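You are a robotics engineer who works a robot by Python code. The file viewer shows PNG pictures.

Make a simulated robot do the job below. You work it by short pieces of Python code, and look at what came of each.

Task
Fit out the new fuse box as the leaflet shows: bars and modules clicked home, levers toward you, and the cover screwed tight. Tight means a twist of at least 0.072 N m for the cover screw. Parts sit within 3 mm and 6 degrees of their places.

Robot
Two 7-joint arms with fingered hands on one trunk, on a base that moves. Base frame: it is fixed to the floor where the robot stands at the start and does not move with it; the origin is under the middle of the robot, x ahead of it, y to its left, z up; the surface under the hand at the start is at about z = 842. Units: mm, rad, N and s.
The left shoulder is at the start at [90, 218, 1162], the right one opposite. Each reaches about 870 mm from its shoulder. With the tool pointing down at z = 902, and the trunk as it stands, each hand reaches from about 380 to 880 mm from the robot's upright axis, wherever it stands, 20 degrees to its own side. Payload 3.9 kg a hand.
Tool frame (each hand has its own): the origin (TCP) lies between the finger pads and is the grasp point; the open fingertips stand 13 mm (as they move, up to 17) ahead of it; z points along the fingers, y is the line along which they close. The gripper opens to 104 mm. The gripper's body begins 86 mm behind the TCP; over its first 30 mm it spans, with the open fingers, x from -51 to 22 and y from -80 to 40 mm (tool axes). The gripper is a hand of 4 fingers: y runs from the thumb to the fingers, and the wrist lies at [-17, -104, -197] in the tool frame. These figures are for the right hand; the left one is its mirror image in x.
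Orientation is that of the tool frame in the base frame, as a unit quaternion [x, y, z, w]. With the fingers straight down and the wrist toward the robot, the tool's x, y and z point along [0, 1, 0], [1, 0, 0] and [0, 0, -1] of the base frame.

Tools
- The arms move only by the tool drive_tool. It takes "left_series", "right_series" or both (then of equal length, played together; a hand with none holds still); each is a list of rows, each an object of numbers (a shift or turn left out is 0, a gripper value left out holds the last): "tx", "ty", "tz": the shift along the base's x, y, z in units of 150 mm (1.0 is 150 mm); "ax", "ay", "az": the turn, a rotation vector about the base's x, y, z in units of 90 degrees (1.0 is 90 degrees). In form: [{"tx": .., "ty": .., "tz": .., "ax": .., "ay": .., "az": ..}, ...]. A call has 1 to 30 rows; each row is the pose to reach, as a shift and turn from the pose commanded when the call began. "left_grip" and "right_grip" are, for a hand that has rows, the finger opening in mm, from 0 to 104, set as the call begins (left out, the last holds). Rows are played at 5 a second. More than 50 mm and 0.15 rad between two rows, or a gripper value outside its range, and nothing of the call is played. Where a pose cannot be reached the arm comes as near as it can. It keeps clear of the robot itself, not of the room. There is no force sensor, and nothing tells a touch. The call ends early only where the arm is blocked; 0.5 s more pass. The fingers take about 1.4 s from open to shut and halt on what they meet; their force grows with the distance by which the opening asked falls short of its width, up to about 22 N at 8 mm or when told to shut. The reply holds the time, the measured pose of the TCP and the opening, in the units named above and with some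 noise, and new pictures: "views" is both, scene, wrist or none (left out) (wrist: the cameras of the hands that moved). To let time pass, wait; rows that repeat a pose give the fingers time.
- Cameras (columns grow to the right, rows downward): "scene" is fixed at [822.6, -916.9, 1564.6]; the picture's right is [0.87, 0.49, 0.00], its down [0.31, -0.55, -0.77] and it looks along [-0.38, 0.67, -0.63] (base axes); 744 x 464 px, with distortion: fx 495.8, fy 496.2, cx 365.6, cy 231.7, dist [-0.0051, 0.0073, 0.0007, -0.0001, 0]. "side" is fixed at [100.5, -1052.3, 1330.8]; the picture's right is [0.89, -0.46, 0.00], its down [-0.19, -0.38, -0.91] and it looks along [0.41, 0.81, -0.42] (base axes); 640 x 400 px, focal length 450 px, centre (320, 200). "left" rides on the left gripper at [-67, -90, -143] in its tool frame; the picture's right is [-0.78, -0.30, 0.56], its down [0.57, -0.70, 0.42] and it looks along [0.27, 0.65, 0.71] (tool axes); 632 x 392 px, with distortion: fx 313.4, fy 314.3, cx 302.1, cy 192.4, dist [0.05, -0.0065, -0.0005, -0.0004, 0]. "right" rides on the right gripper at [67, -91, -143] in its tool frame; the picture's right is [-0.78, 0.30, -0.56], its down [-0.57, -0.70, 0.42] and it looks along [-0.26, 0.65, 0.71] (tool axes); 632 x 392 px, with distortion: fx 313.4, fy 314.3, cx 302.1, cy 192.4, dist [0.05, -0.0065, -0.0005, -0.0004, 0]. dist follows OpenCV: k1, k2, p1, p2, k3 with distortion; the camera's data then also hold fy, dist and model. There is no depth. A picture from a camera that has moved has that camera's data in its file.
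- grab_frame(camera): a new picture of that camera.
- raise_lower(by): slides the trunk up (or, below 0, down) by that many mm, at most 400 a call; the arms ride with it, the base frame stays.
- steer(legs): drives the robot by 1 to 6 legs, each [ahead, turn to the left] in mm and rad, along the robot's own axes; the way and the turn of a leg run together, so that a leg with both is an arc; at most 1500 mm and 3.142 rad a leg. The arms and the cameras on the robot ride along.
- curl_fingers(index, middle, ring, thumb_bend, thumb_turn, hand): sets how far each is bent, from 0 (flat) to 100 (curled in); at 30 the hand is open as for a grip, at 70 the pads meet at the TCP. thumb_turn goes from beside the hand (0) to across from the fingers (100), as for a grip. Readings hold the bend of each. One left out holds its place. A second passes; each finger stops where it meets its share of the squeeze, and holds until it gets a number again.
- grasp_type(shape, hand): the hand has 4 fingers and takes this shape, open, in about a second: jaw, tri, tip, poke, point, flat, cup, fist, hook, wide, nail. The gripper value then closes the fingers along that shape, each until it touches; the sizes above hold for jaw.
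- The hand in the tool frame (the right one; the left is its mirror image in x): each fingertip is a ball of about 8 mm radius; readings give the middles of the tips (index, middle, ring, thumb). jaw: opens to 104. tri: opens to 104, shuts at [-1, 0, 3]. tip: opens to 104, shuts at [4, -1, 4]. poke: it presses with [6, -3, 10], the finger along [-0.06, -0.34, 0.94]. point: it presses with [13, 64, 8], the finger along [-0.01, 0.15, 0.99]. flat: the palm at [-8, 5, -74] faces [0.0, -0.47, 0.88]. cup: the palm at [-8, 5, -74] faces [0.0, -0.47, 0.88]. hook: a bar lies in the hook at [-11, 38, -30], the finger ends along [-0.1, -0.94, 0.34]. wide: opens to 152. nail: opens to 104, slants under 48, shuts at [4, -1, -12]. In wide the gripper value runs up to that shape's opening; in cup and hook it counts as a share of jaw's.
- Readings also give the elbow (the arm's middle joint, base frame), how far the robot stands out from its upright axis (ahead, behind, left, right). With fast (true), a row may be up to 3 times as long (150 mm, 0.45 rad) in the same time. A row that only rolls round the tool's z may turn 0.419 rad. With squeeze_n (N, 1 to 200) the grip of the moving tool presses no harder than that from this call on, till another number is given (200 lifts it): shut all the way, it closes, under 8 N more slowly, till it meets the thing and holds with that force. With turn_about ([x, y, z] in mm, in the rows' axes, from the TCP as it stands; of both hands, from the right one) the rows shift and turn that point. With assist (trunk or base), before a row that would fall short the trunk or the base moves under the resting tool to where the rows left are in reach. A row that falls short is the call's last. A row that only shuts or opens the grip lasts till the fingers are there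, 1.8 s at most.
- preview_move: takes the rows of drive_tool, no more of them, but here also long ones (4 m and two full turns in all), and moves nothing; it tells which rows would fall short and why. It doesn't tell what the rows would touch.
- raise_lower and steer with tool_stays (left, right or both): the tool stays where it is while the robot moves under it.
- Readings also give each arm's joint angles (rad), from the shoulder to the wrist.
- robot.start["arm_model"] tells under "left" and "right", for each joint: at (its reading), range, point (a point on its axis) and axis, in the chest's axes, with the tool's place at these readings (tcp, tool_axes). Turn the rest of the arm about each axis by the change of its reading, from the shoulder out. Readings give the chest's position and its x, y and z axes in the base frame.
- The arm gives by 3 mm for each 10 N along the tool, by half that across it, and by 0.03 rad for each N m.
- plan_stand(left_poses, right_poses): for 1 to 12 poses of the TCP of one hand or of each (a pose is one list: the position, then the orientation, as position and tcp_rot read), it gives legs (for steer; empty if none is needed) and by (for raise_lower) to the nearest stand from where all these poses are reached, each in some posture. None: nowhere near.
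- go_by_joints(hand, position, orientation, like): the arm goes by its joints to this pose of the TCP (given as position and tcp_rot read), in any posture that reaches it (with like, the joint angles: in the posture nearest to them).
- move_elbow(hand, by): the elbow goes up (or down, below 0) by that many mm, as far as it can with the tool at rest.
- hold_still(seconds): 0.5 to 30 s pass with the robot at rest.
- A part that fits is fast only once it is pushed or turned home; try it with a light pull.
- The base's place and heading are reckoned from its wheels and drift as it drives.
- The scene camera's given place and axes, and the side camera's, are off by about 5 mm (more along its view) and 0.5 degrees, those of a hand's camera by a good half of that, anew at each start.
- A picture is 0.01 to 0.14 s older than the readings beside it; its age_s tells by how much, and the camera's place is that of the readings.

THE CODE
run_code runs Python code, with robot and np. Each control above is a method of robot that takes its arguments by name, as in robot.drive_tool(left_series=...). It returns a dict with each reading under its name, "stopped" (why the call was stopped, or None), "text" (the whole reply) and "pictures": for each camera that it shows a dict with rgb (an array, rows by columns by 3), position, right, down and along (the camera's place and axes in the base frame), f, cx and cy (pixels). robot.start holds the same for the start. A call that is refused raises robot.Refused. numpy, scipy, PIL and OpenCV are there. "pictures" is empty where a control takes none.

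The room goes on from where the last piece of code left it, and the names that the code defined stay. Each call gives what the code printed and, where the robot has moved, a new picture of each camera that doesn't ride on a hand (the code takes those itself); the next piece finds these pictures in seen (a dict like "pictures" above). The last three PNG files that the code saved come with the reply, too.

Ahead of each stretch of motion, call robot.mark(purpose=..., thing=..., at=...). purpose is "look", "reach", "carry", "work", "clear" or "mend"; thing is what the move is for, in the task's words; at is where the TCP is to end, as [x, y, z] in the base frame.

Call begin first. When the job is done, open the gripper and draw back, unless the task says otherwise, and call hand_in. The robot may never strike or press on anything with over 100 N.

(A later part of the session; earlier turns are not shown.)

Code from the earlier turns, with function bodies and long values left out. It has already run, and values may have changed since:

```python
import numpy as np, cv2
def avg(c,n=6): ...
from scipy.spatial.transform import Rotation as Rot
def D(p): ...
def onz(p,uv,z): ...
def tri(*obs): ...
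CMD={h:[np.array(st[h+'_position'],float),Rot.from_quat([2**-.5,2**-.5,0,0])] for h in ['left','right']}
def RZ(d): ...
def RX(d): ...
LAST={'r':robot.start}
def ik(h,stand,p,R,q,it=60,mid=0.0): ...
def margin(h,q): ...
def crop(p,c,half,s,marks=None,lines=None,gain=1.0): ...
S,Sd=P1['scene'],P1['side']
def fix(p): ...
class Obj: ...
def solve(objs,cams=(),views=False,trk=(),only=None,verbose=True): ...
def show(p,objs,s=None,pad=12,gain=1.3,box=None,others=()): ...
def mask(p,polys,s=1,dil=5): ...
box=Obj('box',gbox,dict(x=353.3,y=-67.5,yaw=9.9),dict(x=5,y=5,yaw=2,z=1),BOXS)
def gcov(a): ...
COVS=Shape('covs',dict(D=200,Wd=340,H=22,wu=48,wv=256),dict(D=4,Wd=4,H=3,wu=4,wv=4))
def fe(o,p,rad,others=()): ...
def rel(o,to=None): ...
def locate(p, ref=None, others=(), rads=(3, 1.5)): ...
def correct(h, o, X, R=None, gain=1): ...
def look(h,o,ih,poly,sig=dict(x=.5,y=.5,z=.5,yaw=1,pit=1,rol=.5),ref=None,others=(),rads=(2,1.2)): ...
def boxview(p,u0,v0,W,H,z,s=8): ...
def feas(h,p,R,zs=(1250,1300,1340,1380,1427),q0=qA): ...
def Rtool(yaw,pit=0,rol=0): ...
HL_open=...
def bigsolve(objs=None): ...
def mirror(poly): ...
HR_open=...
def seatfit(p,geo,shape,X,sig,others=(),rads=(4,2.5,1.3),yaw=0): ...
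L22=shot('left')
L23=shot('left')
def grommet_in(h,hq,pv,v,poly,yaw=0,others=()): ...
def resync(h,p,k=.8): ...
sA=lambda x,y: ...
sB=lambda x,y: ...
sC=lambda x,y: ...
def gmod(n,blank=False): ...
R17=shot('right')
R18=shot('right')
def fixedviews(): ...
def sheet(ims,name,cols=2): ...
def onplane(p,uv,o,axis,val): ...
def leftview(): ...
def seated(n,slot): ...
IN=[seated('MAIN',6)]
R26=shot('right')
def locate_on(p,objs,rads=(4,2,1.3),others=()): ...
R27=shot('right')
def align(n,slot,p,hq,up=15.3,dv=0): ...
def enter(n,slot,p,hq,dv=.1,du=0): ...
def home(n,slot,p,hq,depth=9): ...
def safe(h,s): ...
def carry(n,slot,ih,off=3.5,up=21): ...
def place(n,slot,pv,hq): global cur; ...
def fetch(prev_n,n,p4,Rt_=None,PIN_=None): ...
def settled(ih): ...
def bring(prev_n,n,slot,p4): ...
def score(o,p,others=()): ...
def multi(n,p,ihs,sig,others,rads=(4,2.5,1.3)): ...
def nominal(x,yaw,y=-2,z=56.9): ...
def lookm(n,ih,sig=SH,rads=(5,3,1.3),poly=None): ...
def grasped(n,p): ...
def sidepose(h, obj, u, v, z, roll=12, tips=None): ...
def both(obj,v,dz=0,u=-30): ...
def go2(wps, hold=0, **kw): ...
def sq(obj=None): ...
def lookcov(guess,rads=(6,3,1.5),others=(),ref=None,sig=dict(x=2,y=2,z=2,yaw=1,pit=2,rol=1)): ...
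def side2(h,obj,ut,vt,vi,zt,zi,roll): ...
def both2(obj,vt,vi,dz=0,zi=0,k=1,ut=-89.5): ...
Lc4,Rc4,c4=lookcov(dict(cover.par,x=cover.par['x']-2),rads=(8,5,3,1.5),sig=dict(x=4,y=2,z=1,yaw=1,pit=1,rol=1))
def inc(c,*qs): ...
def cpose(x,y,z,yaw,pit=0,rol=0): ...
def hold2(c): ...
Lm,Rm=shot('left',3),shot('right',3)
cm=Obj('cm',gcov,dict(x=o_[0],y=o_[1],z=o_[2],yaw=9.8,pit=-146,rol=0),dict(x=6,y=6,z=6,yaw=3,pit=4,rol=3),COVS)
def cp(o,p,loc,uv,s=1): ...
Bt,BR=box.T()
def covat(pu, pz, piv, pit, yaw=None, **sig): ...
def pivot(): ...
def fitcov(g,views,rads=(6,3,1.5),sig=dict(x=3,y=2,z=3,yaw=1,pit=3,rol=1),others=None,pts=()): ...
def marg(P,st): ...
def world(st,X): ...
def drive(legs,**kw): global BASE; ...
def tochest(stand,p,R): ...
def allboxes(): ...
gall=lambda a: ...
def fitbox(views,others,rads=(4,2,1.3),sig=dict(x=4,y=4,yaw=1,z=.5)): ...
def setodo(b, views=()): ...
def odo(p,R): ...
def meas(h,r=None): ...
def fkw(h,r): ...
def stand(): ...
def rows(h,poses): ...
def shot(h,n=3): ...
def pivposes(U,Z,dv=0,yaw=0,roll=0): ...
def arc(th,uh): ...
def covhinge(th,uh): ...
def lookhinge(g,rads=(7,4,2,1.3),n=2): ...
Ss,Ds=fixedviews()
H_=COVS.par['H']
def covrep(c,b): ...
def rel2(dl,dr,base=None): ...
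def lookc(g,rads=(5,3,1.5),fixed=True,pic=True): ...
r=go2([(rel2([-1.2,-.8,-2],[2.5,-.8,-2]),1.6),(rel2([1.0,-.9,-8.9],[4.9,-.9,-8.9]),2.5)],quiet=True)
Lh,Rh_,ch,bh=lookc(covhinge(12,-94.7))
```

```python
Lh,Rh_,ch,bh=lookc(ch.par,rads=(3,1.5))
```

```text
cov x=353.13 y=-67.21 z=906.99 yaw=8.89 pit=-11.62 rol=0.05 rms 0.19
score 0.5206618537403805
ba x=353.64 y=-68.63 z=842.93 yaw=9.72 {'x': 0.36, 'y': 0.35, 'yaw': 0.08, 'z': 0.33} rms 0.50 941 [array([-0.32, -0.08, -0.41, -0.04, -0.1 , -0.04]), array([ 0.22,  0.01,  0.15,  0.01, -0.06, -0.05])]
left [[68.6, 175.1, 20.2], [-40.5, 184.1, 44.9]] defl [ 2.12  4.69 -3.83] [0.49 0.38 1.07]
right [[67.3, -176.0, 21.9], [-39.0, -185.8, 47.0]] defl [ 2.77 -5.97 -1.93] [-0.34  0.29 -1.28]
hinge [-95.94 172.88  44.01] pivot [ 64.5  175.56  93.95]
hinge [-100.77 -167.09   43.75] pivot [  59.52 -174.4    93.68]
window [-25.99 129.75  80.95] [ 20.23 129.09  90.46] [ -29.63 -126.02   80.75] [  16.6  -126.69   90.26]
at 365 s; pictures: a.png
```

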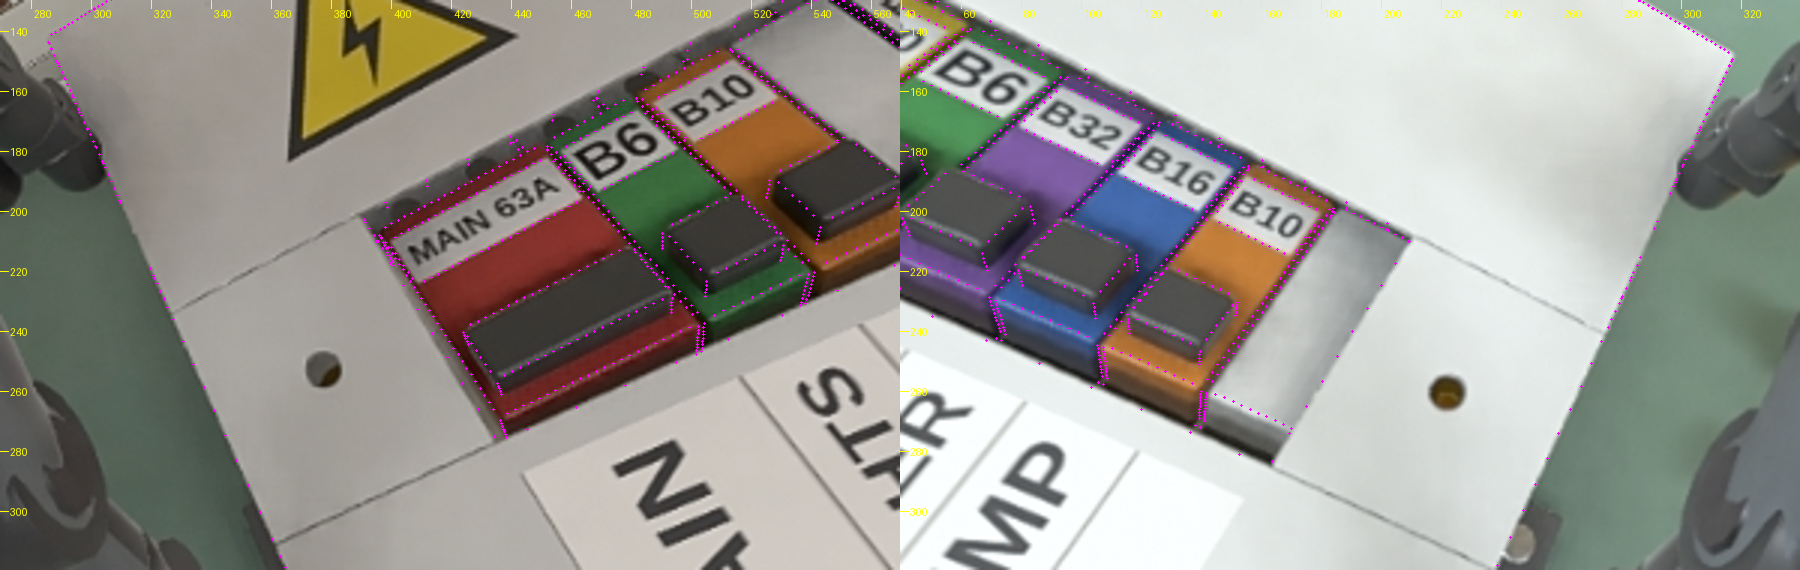

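```python
r=go2([(rel2([1.5,-.9,-.2],[7.0,-.9,-.2]),2.2),(rel2([3.0,-1.0,-3.5],[8.2,-1.0,-3.5]),2),(rel2([4.6,-1.0,-8.7],[9.4,-1.0,-8.7]),2.2)],quiet=True);print(r['left_fingertips'][0],r['right_fingertips'][0])
Lh,Rh_,ch,bh=lookc(covhinge(8.5,-95.7))
```

```text
[-11.0, 48.1, 5.5] [10.9, 49.4, 5.0]
cov x=356.97 y=-69.13 z=901.34 yaw=9.76 pit=-8.22 rol=0.04 rms 0.18
score 0.5519677934336112
ba x=353.66 y=-69.10 z=842.73 yaw=9.71 {'x': 0.36, 'y': 0.35, 'yaw': 0.08, 'z': 0.32} rms 0.50 861 [array([-0.16,  0.09,  0.01, -0.08, -0.11, -0.01]), array([ 0.06, -0.11, -0.08,  0.07,  0.02, -0.02])]
left [[67.1, 175.3, 20.2], [-40.0, 185.6, 39.3]] defl [ 2.02  3.84 -3.38] [0.54 0.47 1.1 ]
right [[67.5, -175.9, 21.0], [-40.2, -184.2, 40.2]] defl [ 1.68 -6.62 -2.88] [-0.44  0.45 -1.16]
hinge [-96.02 169.32  44.4 ] pivot [ 67.03 174.45  84.74]
hinge [ -95.69 -170.68   44.17] pivot [  67.38 -175.55   84.5 ]
window [-23.36 127.27  77.09] [ 23.35 127.31  83.84] [ -23.11 -128.53   76.92] [  23.6  -128.49   83.67]
at 367 s; pictures: scene, side, a.png
```

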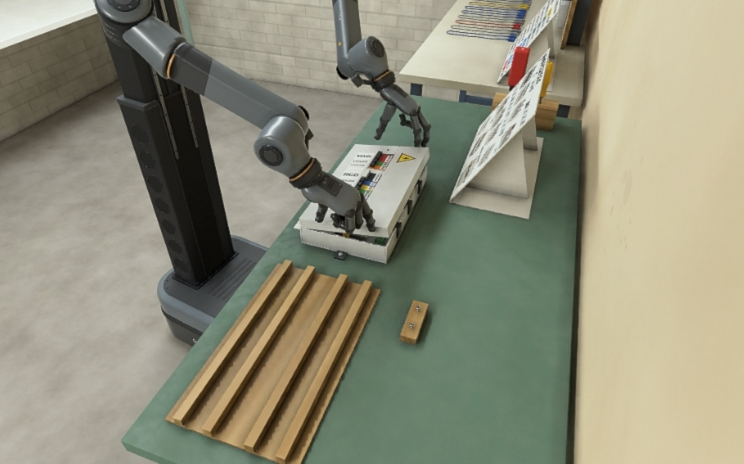

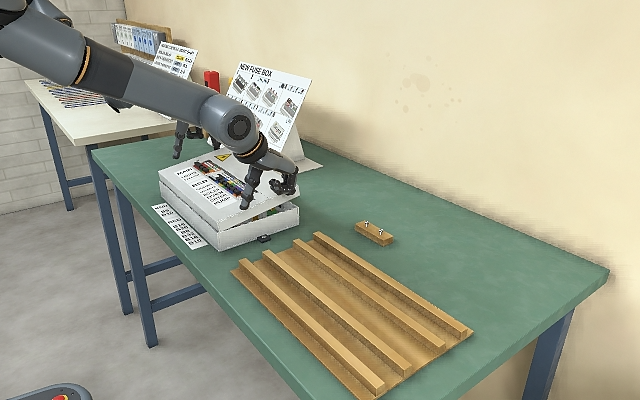

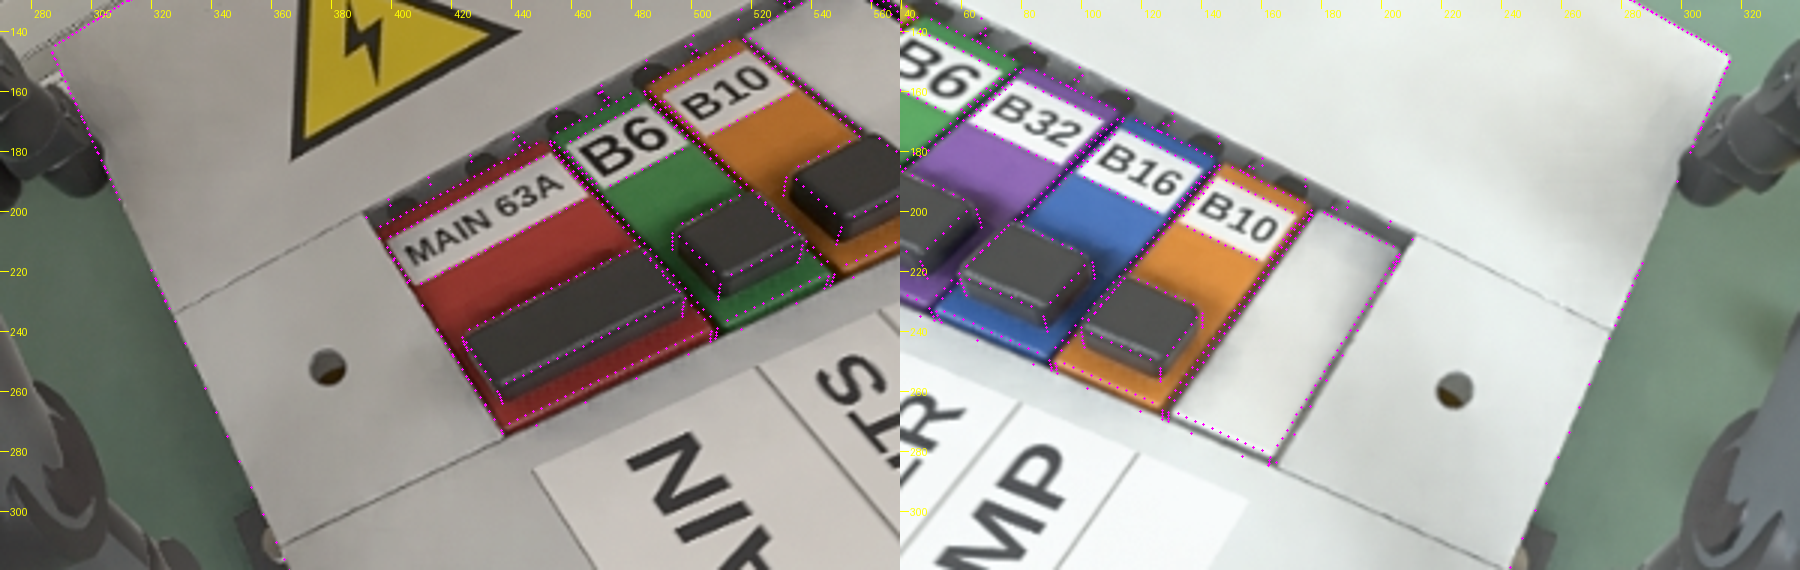

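```python
r=go2([(rel2([0,.5,-6],[0,.5,-6]),3),(rel2([-.8,.6,-19],[-.8,.6,-19]),4.4),(rel2([-1.2,.6,-25],[-1.2,.6,-25]),2)],quiet=True);print(r['left_fingertips'][0],r['right_fingertips'][0])
Lh,Rh_,ch,bh=lookc(covhinge(0,-99.5))
```

```text
[-11.5, 50.0, 5.2] [10.3, 49.5, 4.4]
cov x=353.37 y=-68.38 z=887.27 yaw=9.33 pit=-0.44 rol=0.21 rms 0.20
score 0.5218265984037809
ba x=353.91 y=-68.71 z=842.83 yaw=9.78 {'x': 0.36, 'y': 0.35, 'yaw': 0.08, 'z': 0.31} rms 0.49 882 [array([-0.24, -0.03, -0.17, -0.12, -0.14, -0.06]), array([ 0.12, -0.02, -0.01, -0.01, -0.07, -0.01])]
left [[67.2, 175.3, 19.2], [-43.6, 185.2, 23.0]] defl [ 3.07  4.47 -2.  ] [0.37 0.34 1.08]
right [[69.3, -176.5, 21.9], [-40.1, -184.6, 25.2]] defl [ 3.75 -6.17 -1.  ] [-0.31  0.13 -1.3 ]
hinge [-99.31 171.19  44.29] pivot [ 67.74 174.83  62.19]
hinge [-101.94 -168.8    43.04] pivot [  65.03 -175.16   60.91]
window [-23.26 128.42  66.72] [ 23.94 128.05  67.09] [ -25.24 -127.37   65.78] [  21.96 -127.74   66.15]
at 370 s; pictures: scene, side, a.png
```

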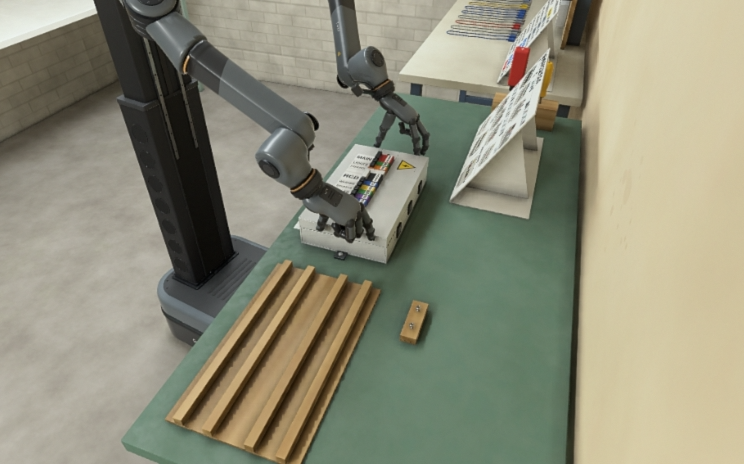

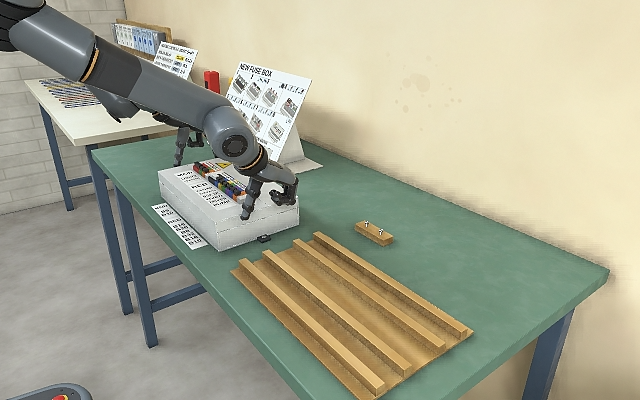

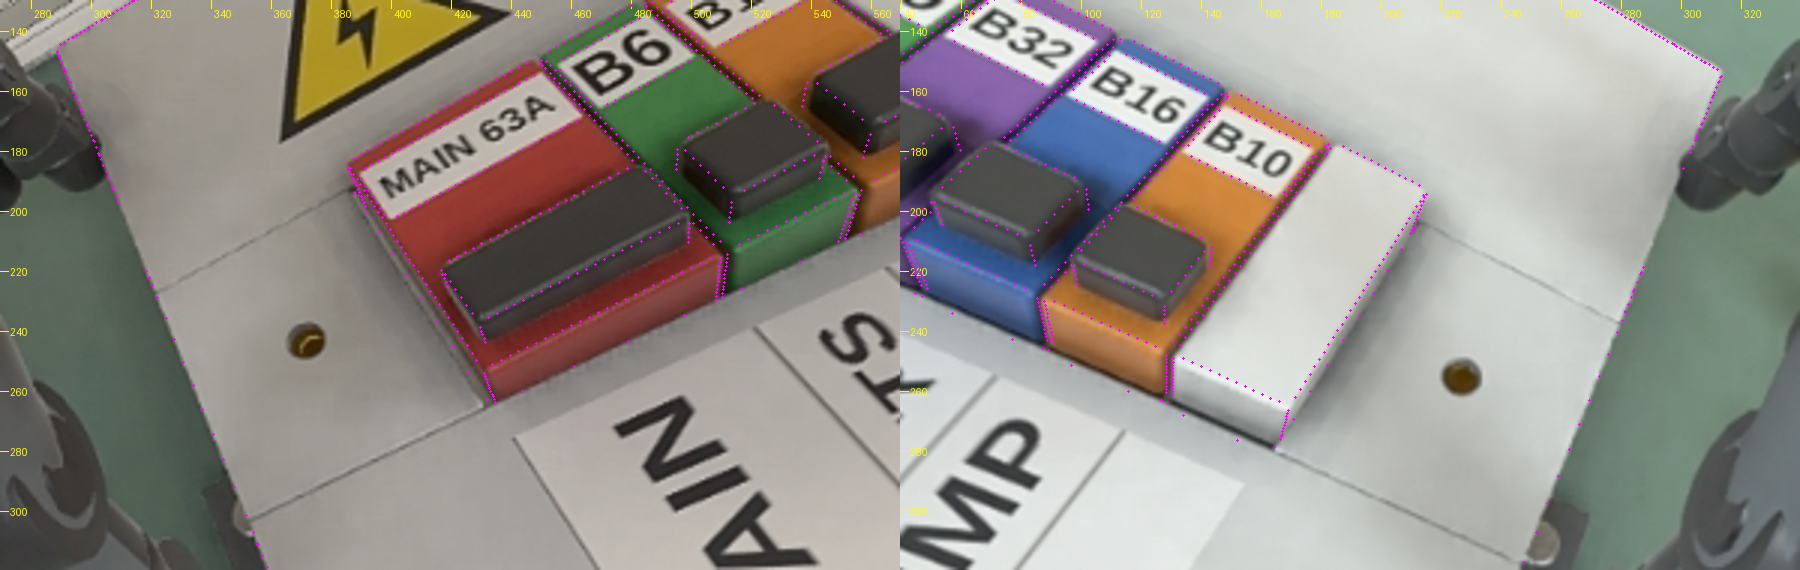

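```python
for q in(Lm,Rm): q.pop('dv',None);locate_on(q,[box]+IN,rads=(3,1.4),others=[cm])
sheet([crop(Lm,(361,227),(16,16),14,gain=1.4),crop(Rm,(240,237),(16,16),14,gain=1.4),crop(Lh,(371,243),(16,16),14,gain=1.6),crop(Rh_,(227,255),(16,16),14,gain=1.6),crop(Lc4,(333,179),(16,16),14,gain=1.2),crop(Rc4,(268,183),(16,16),14,gain=1.2)],'a.png',cols=4)
```

```text
view [-1.02 -0.22 -1.59 -0.09 -0.14 -0.1 ] rms 0.50 1221
view [-0.67  0.56 -2.25  0.   -0.12 -0.02] rms 0.52 1237
at 370 s; pictures: a.png
```

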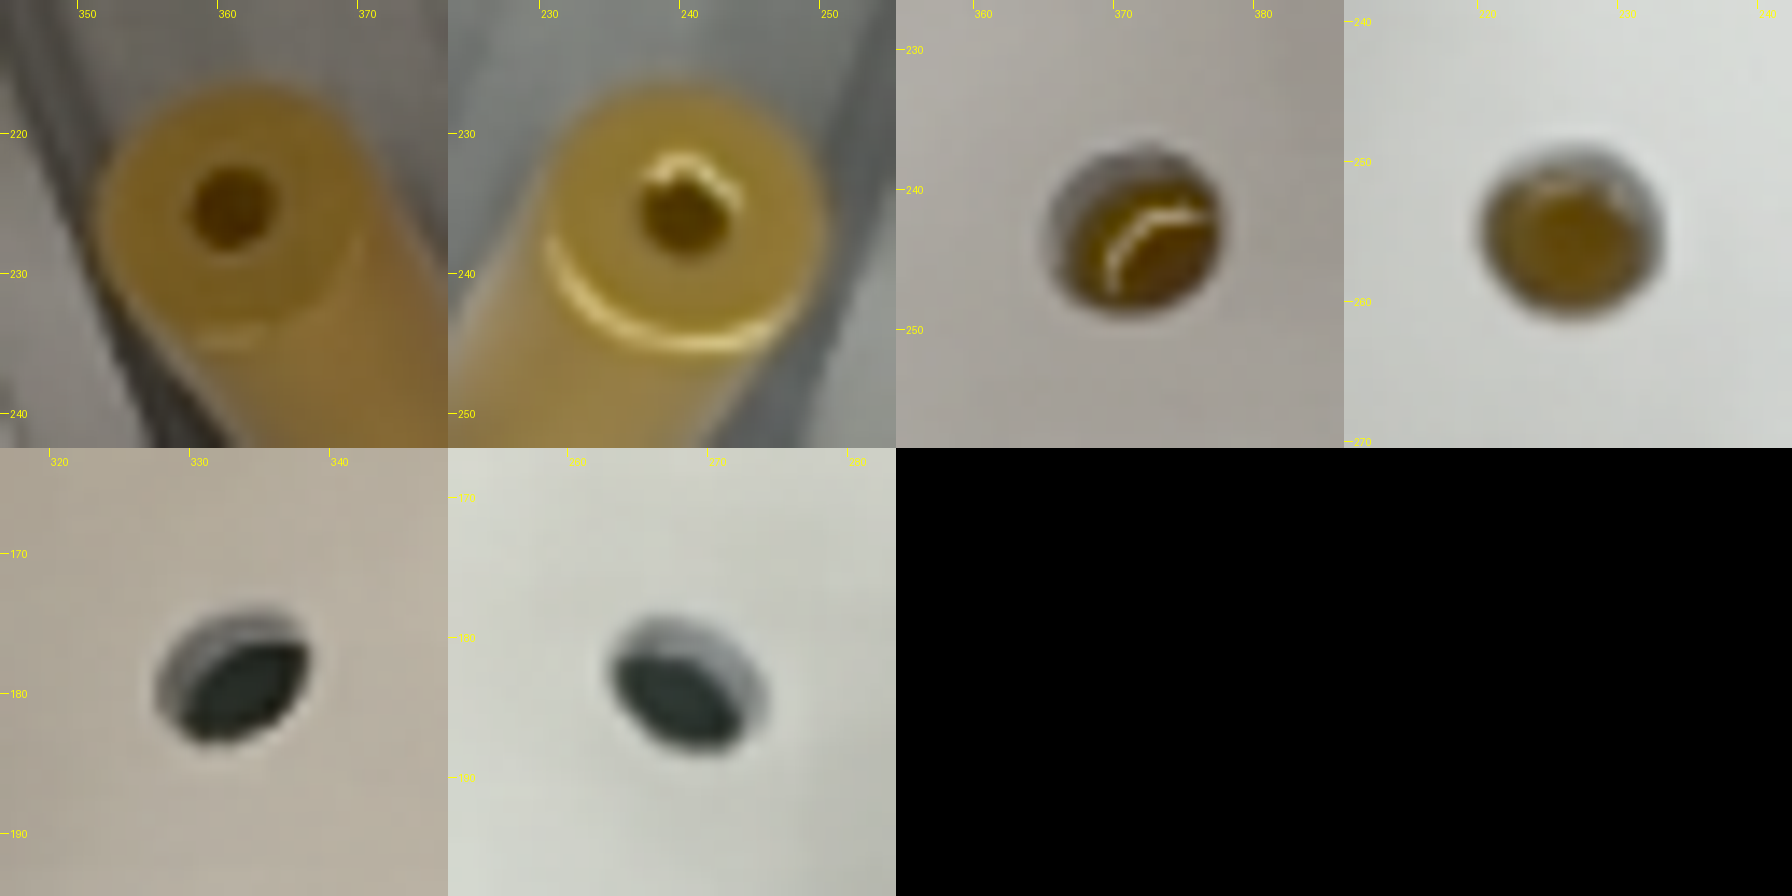

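```python
for z in(64,65.5):
    print('posts',z,onplane(Lm,(361,225.5),box,2,z),onplane(Rm,(240.4,235.2),box,2,z))
a=onplane(Rm,(230.4,236.5),box,2,65);b=onplane(Rm,(250.4,236.5),box,2,65);print('post dia',np.linalg.norm(a-b),'bore',np.linalg.norm(onplane(Rm,(237.3,236),box,2,65)-onplane(Rm,(243.6,236),box,2,65)))
print('holes in cover',onplane(Lc4,(333.1,178.8),c4,2,H_),onplane(Rc4,(268.5,183.5),c4,2,H_),onplane(Lh,(371.4,243.1),ch,2,H_),onplane(Rh_,(226.8,255.1),ch,2,H_))
print('hole dia',np.linalg.norm(onplane(Rh_,(220.3,255.1),ch,2,H_)-onplane(Rh_,(233.3,255.1),ch,2,H_)))
print('holes in box',bh.loc(ch.w(onplane(Lh,(371.4,243.1),ch,2,H_))),bh.loc(ch.w(onplane(Rh_,(226.8,255.1),ch,2,H_))))
print('bore seen left',onplane(Lh,(374.5,246.3),bh,2,65.3),'right',onplane(Rh_,(226.5,256.3),bh,2,65.3))
```

```text
posts 64 [  1.59 148.55  64.  ] [   1.64 -148.     64.  ]
posts 65.5 [  0.72 148.38  65.5 ] [   0.82 -147.86   65.5 ]
post dia 13.685200249525142 bore 4.315089447992964
holes in cover [  0.09 148.07  24.92] [  -0.16 -147.89   24.92] [  0.17 148.37  24.92] [   0.79 -147.81   24.92]
hole dia 6.653754426752042
holes in box [  0.64 148.69  69.9 ] [  -1.03 -147.49   68.81]
bore seen left [  0.48 148.31  65.3 ] right [  -0.08 -147.74   65.3 ]
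at 370 s; pictures: none, as the robot has not moved
```

```python
r=go2([(rel2([-.2,-.3,0],[2.4,-.3,0]),1.3),(rel2([-.4,-.3,-3],[2.2,-.3,-2]),1.6)],quiet=True);print(r['left_fingertips'][0],r['right_fingertips'][0])
Lh,Rh_,ch,bh=lookc(covhinge(0,-100.1),rads=(4,2,1.5))
print('holes',bh.loc(ch.w([0,148,H_])),bh.loc(ch.w([0,-148,H_])))
```

```text
[-11.5, 50.0, 5.2] [10.3, 49.5, 4.4]
cov x=353.43 y=-68.66 z=887.10 yaw=9.59 pit=0.01 rol=0.11 rms 0.20
score 0.5137291633776141
ba x=353.68 y=-69.01 z=842.63 yaw=9.73 {'x': 0.36, 'y': 0.35, 'yaw': 0.08, 'z': 0.31} rms 0.54 887 [array([ 0.09, -0.15,  0.33, -0.01, -0.16,  0.04]), array([-0.2 ,  0.13, -0.31, -0.01, -0.03,  0.01])]
left [[67.8, 175.2, 18.0], [-43.1, 185.1, 20.2]] defl [ 3.41  4.48 -1.44] [ 0.43 -0.04  1.29]
right [[69.1, -176.4, 20.7], [-40.3, -184.1, 22.9]] defl [ 2.32 -5.8  -0.67] [-0.36  0.01 -1.29]
hinge [-99.92 170.63  44.82] pivot [ 67.24 175.19  61.39]
hinge [-100.74 -169.37   44.16] pivot [  66.4  -174.81   60.71]
window [-23.47 128.3   66.72] [ 23.73 128.18  66.71] [ -24.09 -127.5    66.22] [  23.11 -127.61   66.21]
holes [  0.18 148.34  69.67] [  -0.54 -147.66   69.09]
at 373 s; pictures: scene, side, a.png
```

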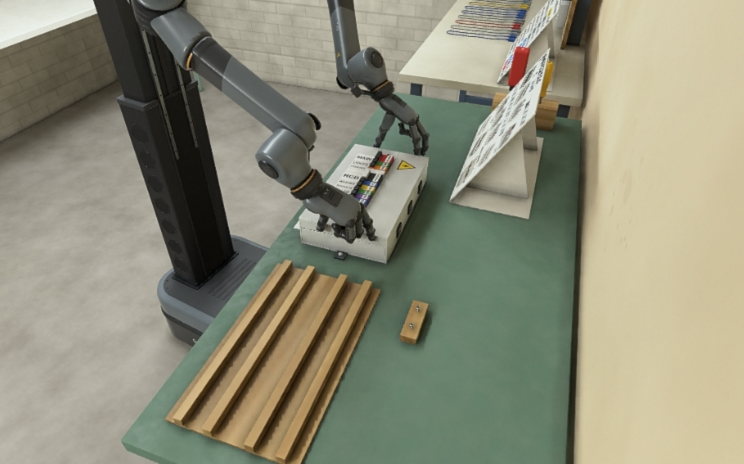

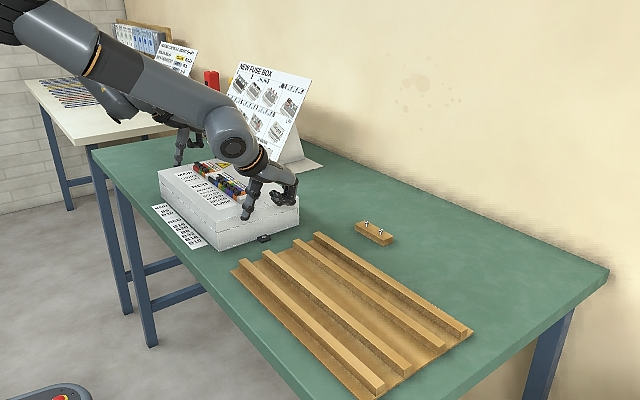

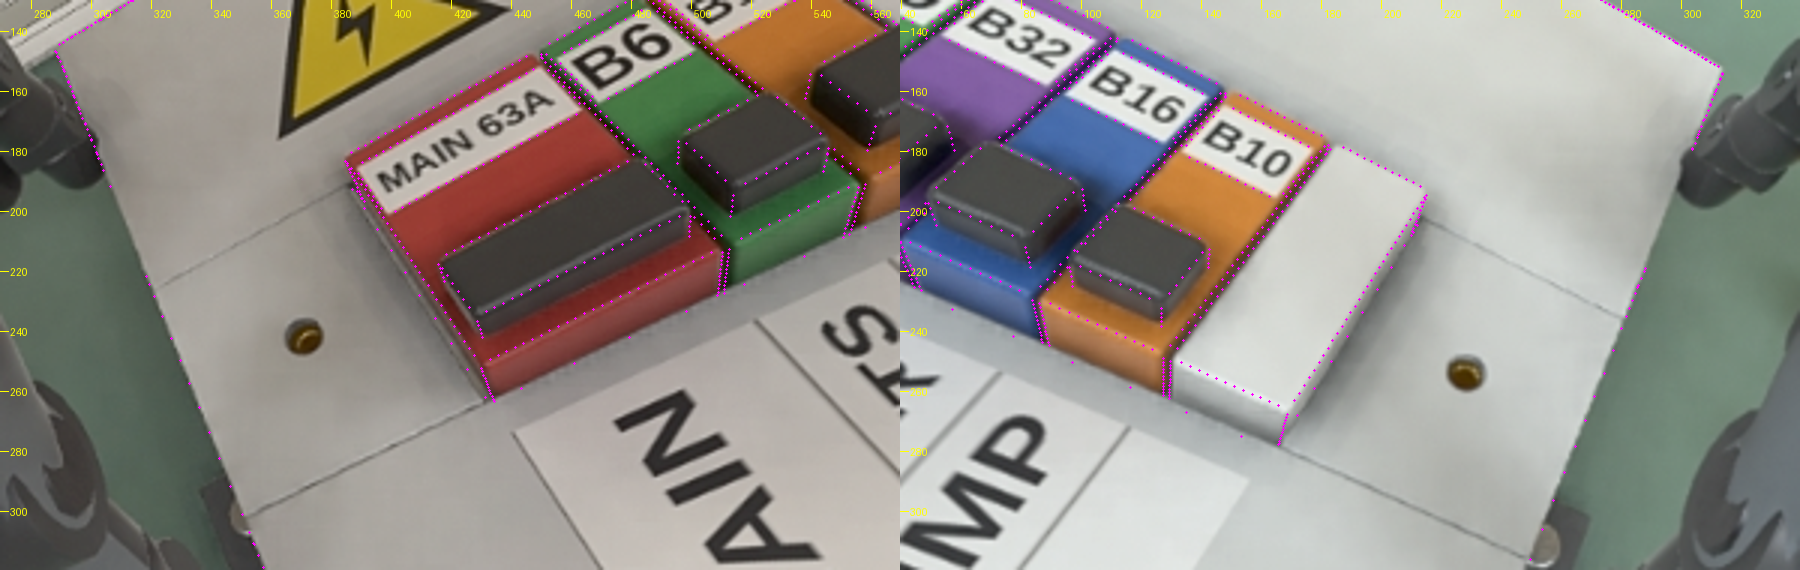

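```python
COV=Obj('COV',gcov,dict(zip('xyz',box.w([0,0,44.3])),yaw=box.par['yaw']),dict(),COVS)
Sq,Dq=avg('scene',12),avg('side',12);Sq['hand']='scene';Dq['hand']='side'
sheet([crop(Sq,(525,85),(40,50),10),crop(Dq,(213,105),(26,42),12)],'a.png')
sheet([crop(Sq,(415,321),(22,28),14),crop(Dq,(374,233),(26,18),16),crop(R17,(262,155),(45,48),8),crop(R18,(280,138),(45,48),8)],'b.png')
sheet([crop(L22,(100,85),(100,85),5,gain=1.2),crop(L23,(90,80),(90,80),5,gain=1.2)],'c.png')
```

```text
at 373 s; pictures: a.png, b.png, c.png
```

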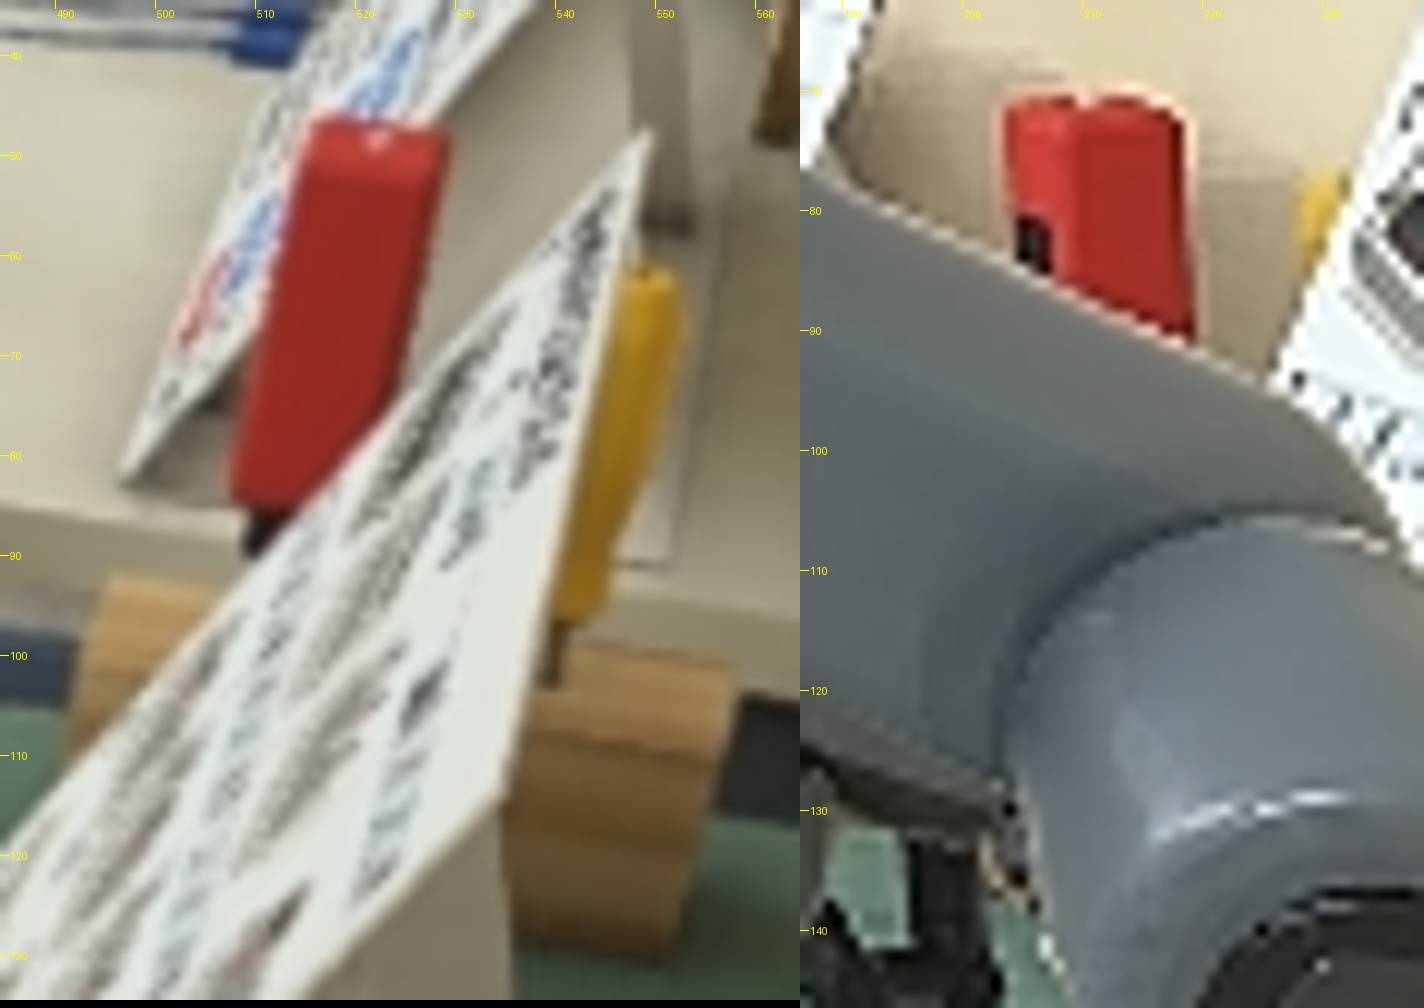

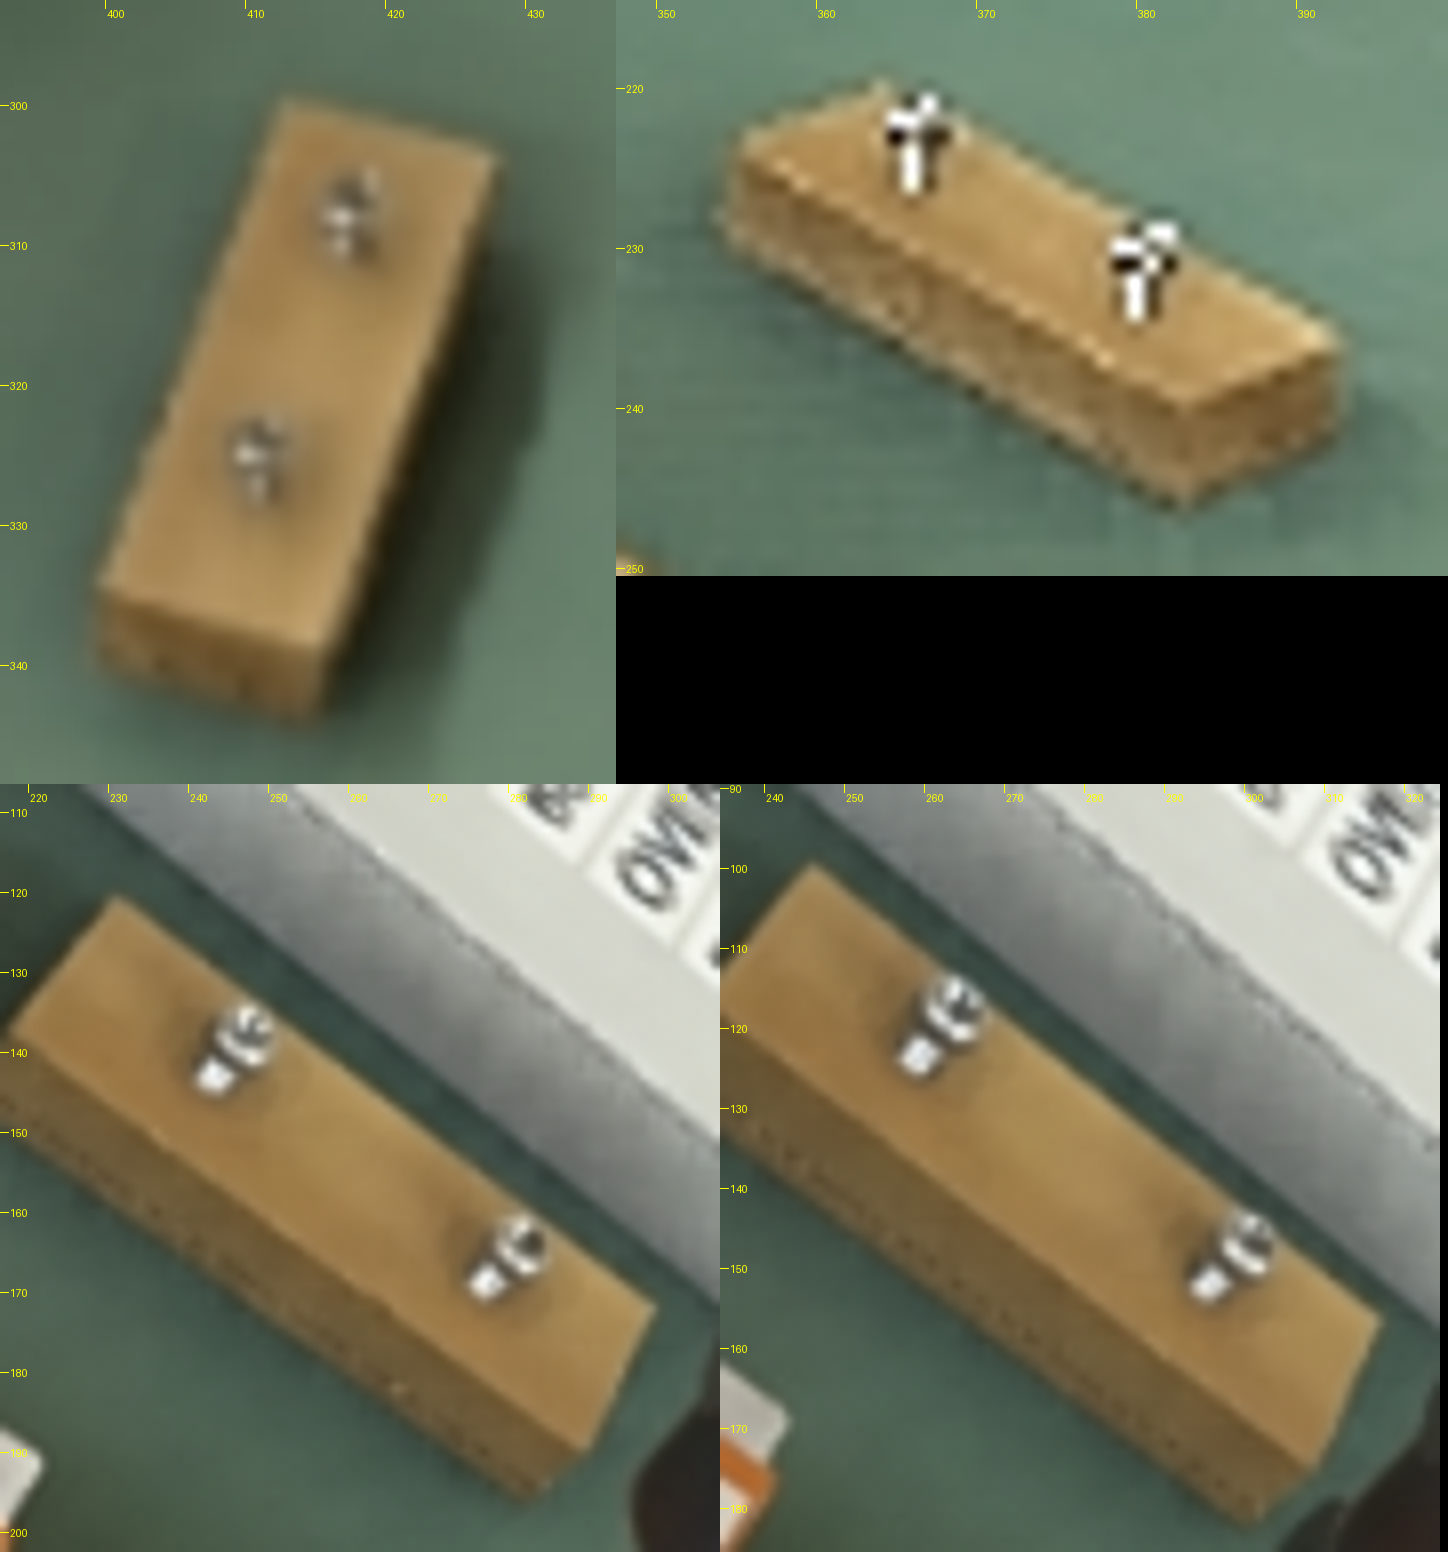

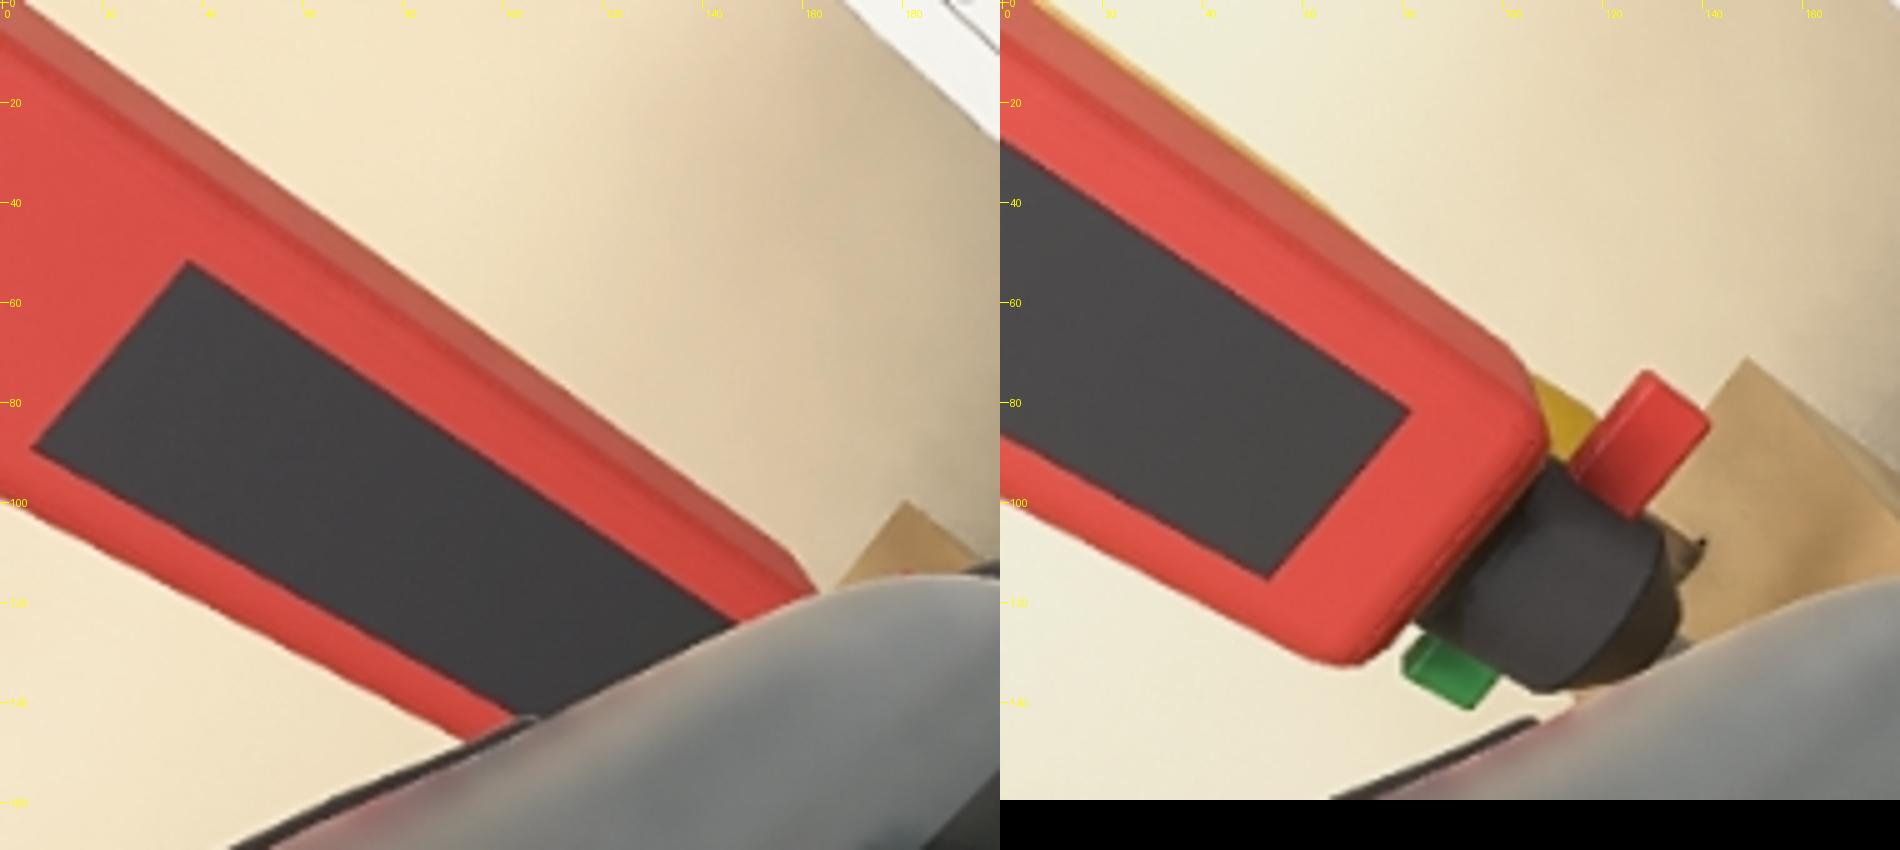

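```python
fS,fD=fix(Sq),fix(Dq);f17,f18,f26,f27=[fix(q) for q in(R17,R18,R26,R27)]
gblk=lambda a:[(-a['a']/2,a['a']/2,-a['b']/2,a['b']/2,0,a['h'])]
import copy
SBS=copy.copy(COVS);SBS.par=dict(a=28.,b=90.,h=17.);SBS.prior=dict(SBS.par);SBS.sig=dict(a=4,b=6,h=3)
c0=tri((fS,(415.6,338.8)),(fD,(392.7,236.3)),(f17,(298.2,171.8)));c1=tri((fS,(412.7,299.5)),(fD,(355,223.3)),(f17,(217.5,137)));print(c0,c1)
cc=(c0[0]+c1[0])/2
sb=Obj('sb',gblk,dict(x=cc[0],y=cc[1],z=842.5,yaw=8),dict(x=3,y=3,yaw=4,z=.5),SBS)
for rad in(4,2,1.3):
    for q in(R17,R18,R26,R27,Sq,Dq): fe(sb,q,rad if q['hand']=='right' else min(rad,2),[])
    solve([sb],views=True,verbose=False)
print(sb,SBS.par)
fS,fD=fix(Sq),fix(Dq);f17,f18,f26,f27=[fix(q) for q in(R17,R18,R26,R27)]
for nm,o in[('head A',[(fS,(417.3,307.2)),(fD,(366.4,222)),(f17,(247.8,137.3)),(f18,(264.3,117))]),('head B',[(fS,(411.2,324.2)),(fD,(380.6,230)),(f17,(282,163.6)),(f18,(300.7,146.4))])]:
    X,e_=tri(*o);print(nm,X,e_,sb.loc(X))
print('foot',onplane(R17,(242.8,143.8),sb,2,SBS.par['h']),onplane(R17,(276.8,169.2),sb,2,SBS.par['h']),onplane(R18,(258.9,124),sb,2,SBS.par['h']),onplane(R18,(295.1,152.6),sb,2,SBS.par['h']))
# driver
gdrv=lambda a:[(-a['a']/2,a['a']/2,-a['b']/2,a['b']/2,0,a['h']),(-a['a']/2-.1,-a['a']/2-.1,-a['pw']/2,a['pw']/2,a['p0'],a['p1'])]
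fd=fix(Sd);fs=fix(S);f22,f23=fix(L22),fix(L23)
print('top',tri((fS,(522.2,48.6)),(fD,(210.3,70.8))))
print('pad top',tri((f22,(37.2,51.6)),(fd,(207.3,81))),tri((f22,(6,89)),(fd,(204.5,80.5))),'pad bottom',tri((f23,(81.6,81.8)),(fd,(208.2,98.8))),tri((f23,(53,115.3)),(fd,(205.5,97.8))))
print('red end',tri((f23,(135.5,80)),(fd,(215.8,105.7))),'bit at block',[onz(fd,(213.6,115.5),z) for z in(905,915,925)])
print('yellow top',tri((fS,(549.5,62)),(fD,(230.5,77.3))))
```

```text
(array([ 623.86, -382.1 ,  857.12]), [0.5, 1.0, 0.8]) (array([ 579.73, -299.45,  858.31]), [0.5, 0.8, 0.6])
sb x=602.30 y=-340.51 z=842.65 yaw=9.82 {'a': 30.36456386440813, 'b': 90.07023075027865, 'h': 14.909926846329792}
head A [ 598.15 -319.23  867.11] [1.2, 0.7, 0.8, 0.7] [-0.46 21.68 24.46]
head B [ 605.87 -362.25  866.69] [0.7, 0.7, 0.7, 0.6] [ -0.18 -22.03  24.04]
foot [-1.67 21.84 14.91] [ -1.59 -21.86  14.91] [-1.14 22.03 14.91] [ -1.32 -22.01  14.91]
top (array([ 506.42,  561.53, 1067.24]), [1.4, 1.4])
pad top (array([ 488.3 ,  546.94, 1037.39]), [0.0, 0.0]) (array([ 484.59,  572.05, 1036.57]), [1.3, 1.3]) pad bottom (array([485.38, 547.95, 974.82]), [0.7, 0.7]) (array([482.12, 573.04, 974.53]), [0.1, 0.1])
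red end (array([506.46, 534.11, 950.86]), [0.9, 0.9]) bit at block [array([507.33, 582.61, 905.  ]), array([497.85, 544.29, 915.  ]), array([488.37, 505.97, 925.  ])]
yellow top (array([ 585.35,  590.27, 1034.18]), [1.7, 1.7])
at 373 s; pictures: none, as the robot has not moved
```

```python
SA,SB_=sb.w([0,22,24.4]),sb.w([0,-22,24.4]);HL_,HR_=box.w([0.3,148.1,69.3]),box.w([0.3,-148,69.3]);print(SA,SB_,HL_,HR_)
def Rside(yaw,tilt=0):
    # left hand: tool x down, tool z horizontal at this yaw
    return RZ(yaw)*Rot.from_matrix(np.c_[[0,0,-1],[0,1,0],[1,0,0]])*RX(tilt)
DA=np.array([504,562,1020.])
def mg(h,st,p,R,q0):
    q,er=ik(h,st,np.array(p,float),R,q0,100,.3);return ('%5.2f'%margin(h,q) if er<3e-3 else '  -- '),q
qR0=np.array(LAST['r']['right_joint angles']);qL0=np.array(LAST['r']['left_joint angles']);print(qL0,qR0)
for bx in(-150,-100,-50,-10):
    for zc in(1330,1400,1480):
        st=(bx,0,0,zc);t='%4d %4d R:'%(bx,zc)
        for p_,y_ in[(SA,-10),(SB_,-15),(HR_+[0,0,12],5),(HL_+[0,0,12],25)]: t+=mg('right',st,p_,Rtool(y_),qR0)[0]
        t+='  L:';q=qL0
        for p_,y_ in[(DA,9),(DA+[0,0,75],9),(HL_+[0,0,160],-40),(HL_+[0,0,160],-70),(HR_+[0,0,160],-60),(HR_+[0,0,160],-85)]: m,q=mg('left',st,p_,Rside(y_),q);t+=m
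        print(t,q.round(2))
```

```text
[ 598.54 -318.84  867.05] [ 606.05 -362.19  867.05] [327.94  76.8  911.96] [ 378.16 -215.01  911.96]
[ 0.76  0.52 -1.54  1.06  0.15 -0.6   1.85] [ 0.83  0.36 -0.95  0.39  1.55 -0.4  -0.29]
-150 1330 R: 0.67 0.42 0.50 0.69  L:  --   --  0.07 0.36  --  0.33 [ 0.13 -0.07 -0.77  1.57  0.18 -0.13  1.43]
-150 1400 R:  --   --  0.70 0.73  L:  --   --   --   --   --   --  [ 0.91  0.39 -1.54  1.16 -1.57 -0.6   2.98]
-150 1480 R:  --   --  0.99 0.63  L:  --   --   --   --   --   --  [ 0.96  0.22 -1.79  0.84 -1.57 -0.77  2.98]
-100 1330 R: 1.08 0.98 0.36 0.58  L:  --   --  0.18 0.27  --  0.33 [-0.04 -0.08 -0.83  1.7   0.11 -0.16  1.38]
-100 1400 R: 0.73  --  0.56 0.74  L:  --   --   --   --   --   --  [ 0.75  0.41 -1.47  1.3  -1.57 -0.59  2.98]
-100 1480 R:  --   --  0.85 0.65  L:  --   --   --   --   --   --  [ 0.85  0.28 -1.73  1.   -1.57 -0.79  2.98]
 -50 1330 R: 1.13 1.21 0.23 0.49  L:  --   --  0.07 0.21  --  0.33 [-0.22 -0.07 -0.9   1.82  0.08 -0.17  1.29]
 -50 1400 R: 1.07 0.97 0.45 0.69  L:  --   --   --   --   --   --  [ 0.61  0.42 -1.44  1.43 -1.57 -0.61  2.98]
 -50 1480 R:  --  0.23 0.74 0.67  L:  --   --   --   --   --   --  [ 0.75  0.31 -1.71  1.13 -1.57 -0.82  2.98]
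 -10 1330 R: 0.97 1.04 0.15 0.45  L:  --  0.10  --  0.15 0.03 0.35 [-0.35 -0.06 -0.97  1.9   0.07 -0.16  1.2 ]
 -10 1400 R: 1.15 1.17 0.38 0.63  L:  --   --   --   --   --   --  [ 0.51  0.42 -1.45  1.51 -1.57 -0.64  2.98]
 -10 1480 R: 0.83 0.72 0.67 0.69  L:  --   --   --   --   --   --  [ 0.67  0.32 -1.71  1.21 -1.57 -0.85  2.98]
at 373 s; pictures: none, as the robot has not moved
```

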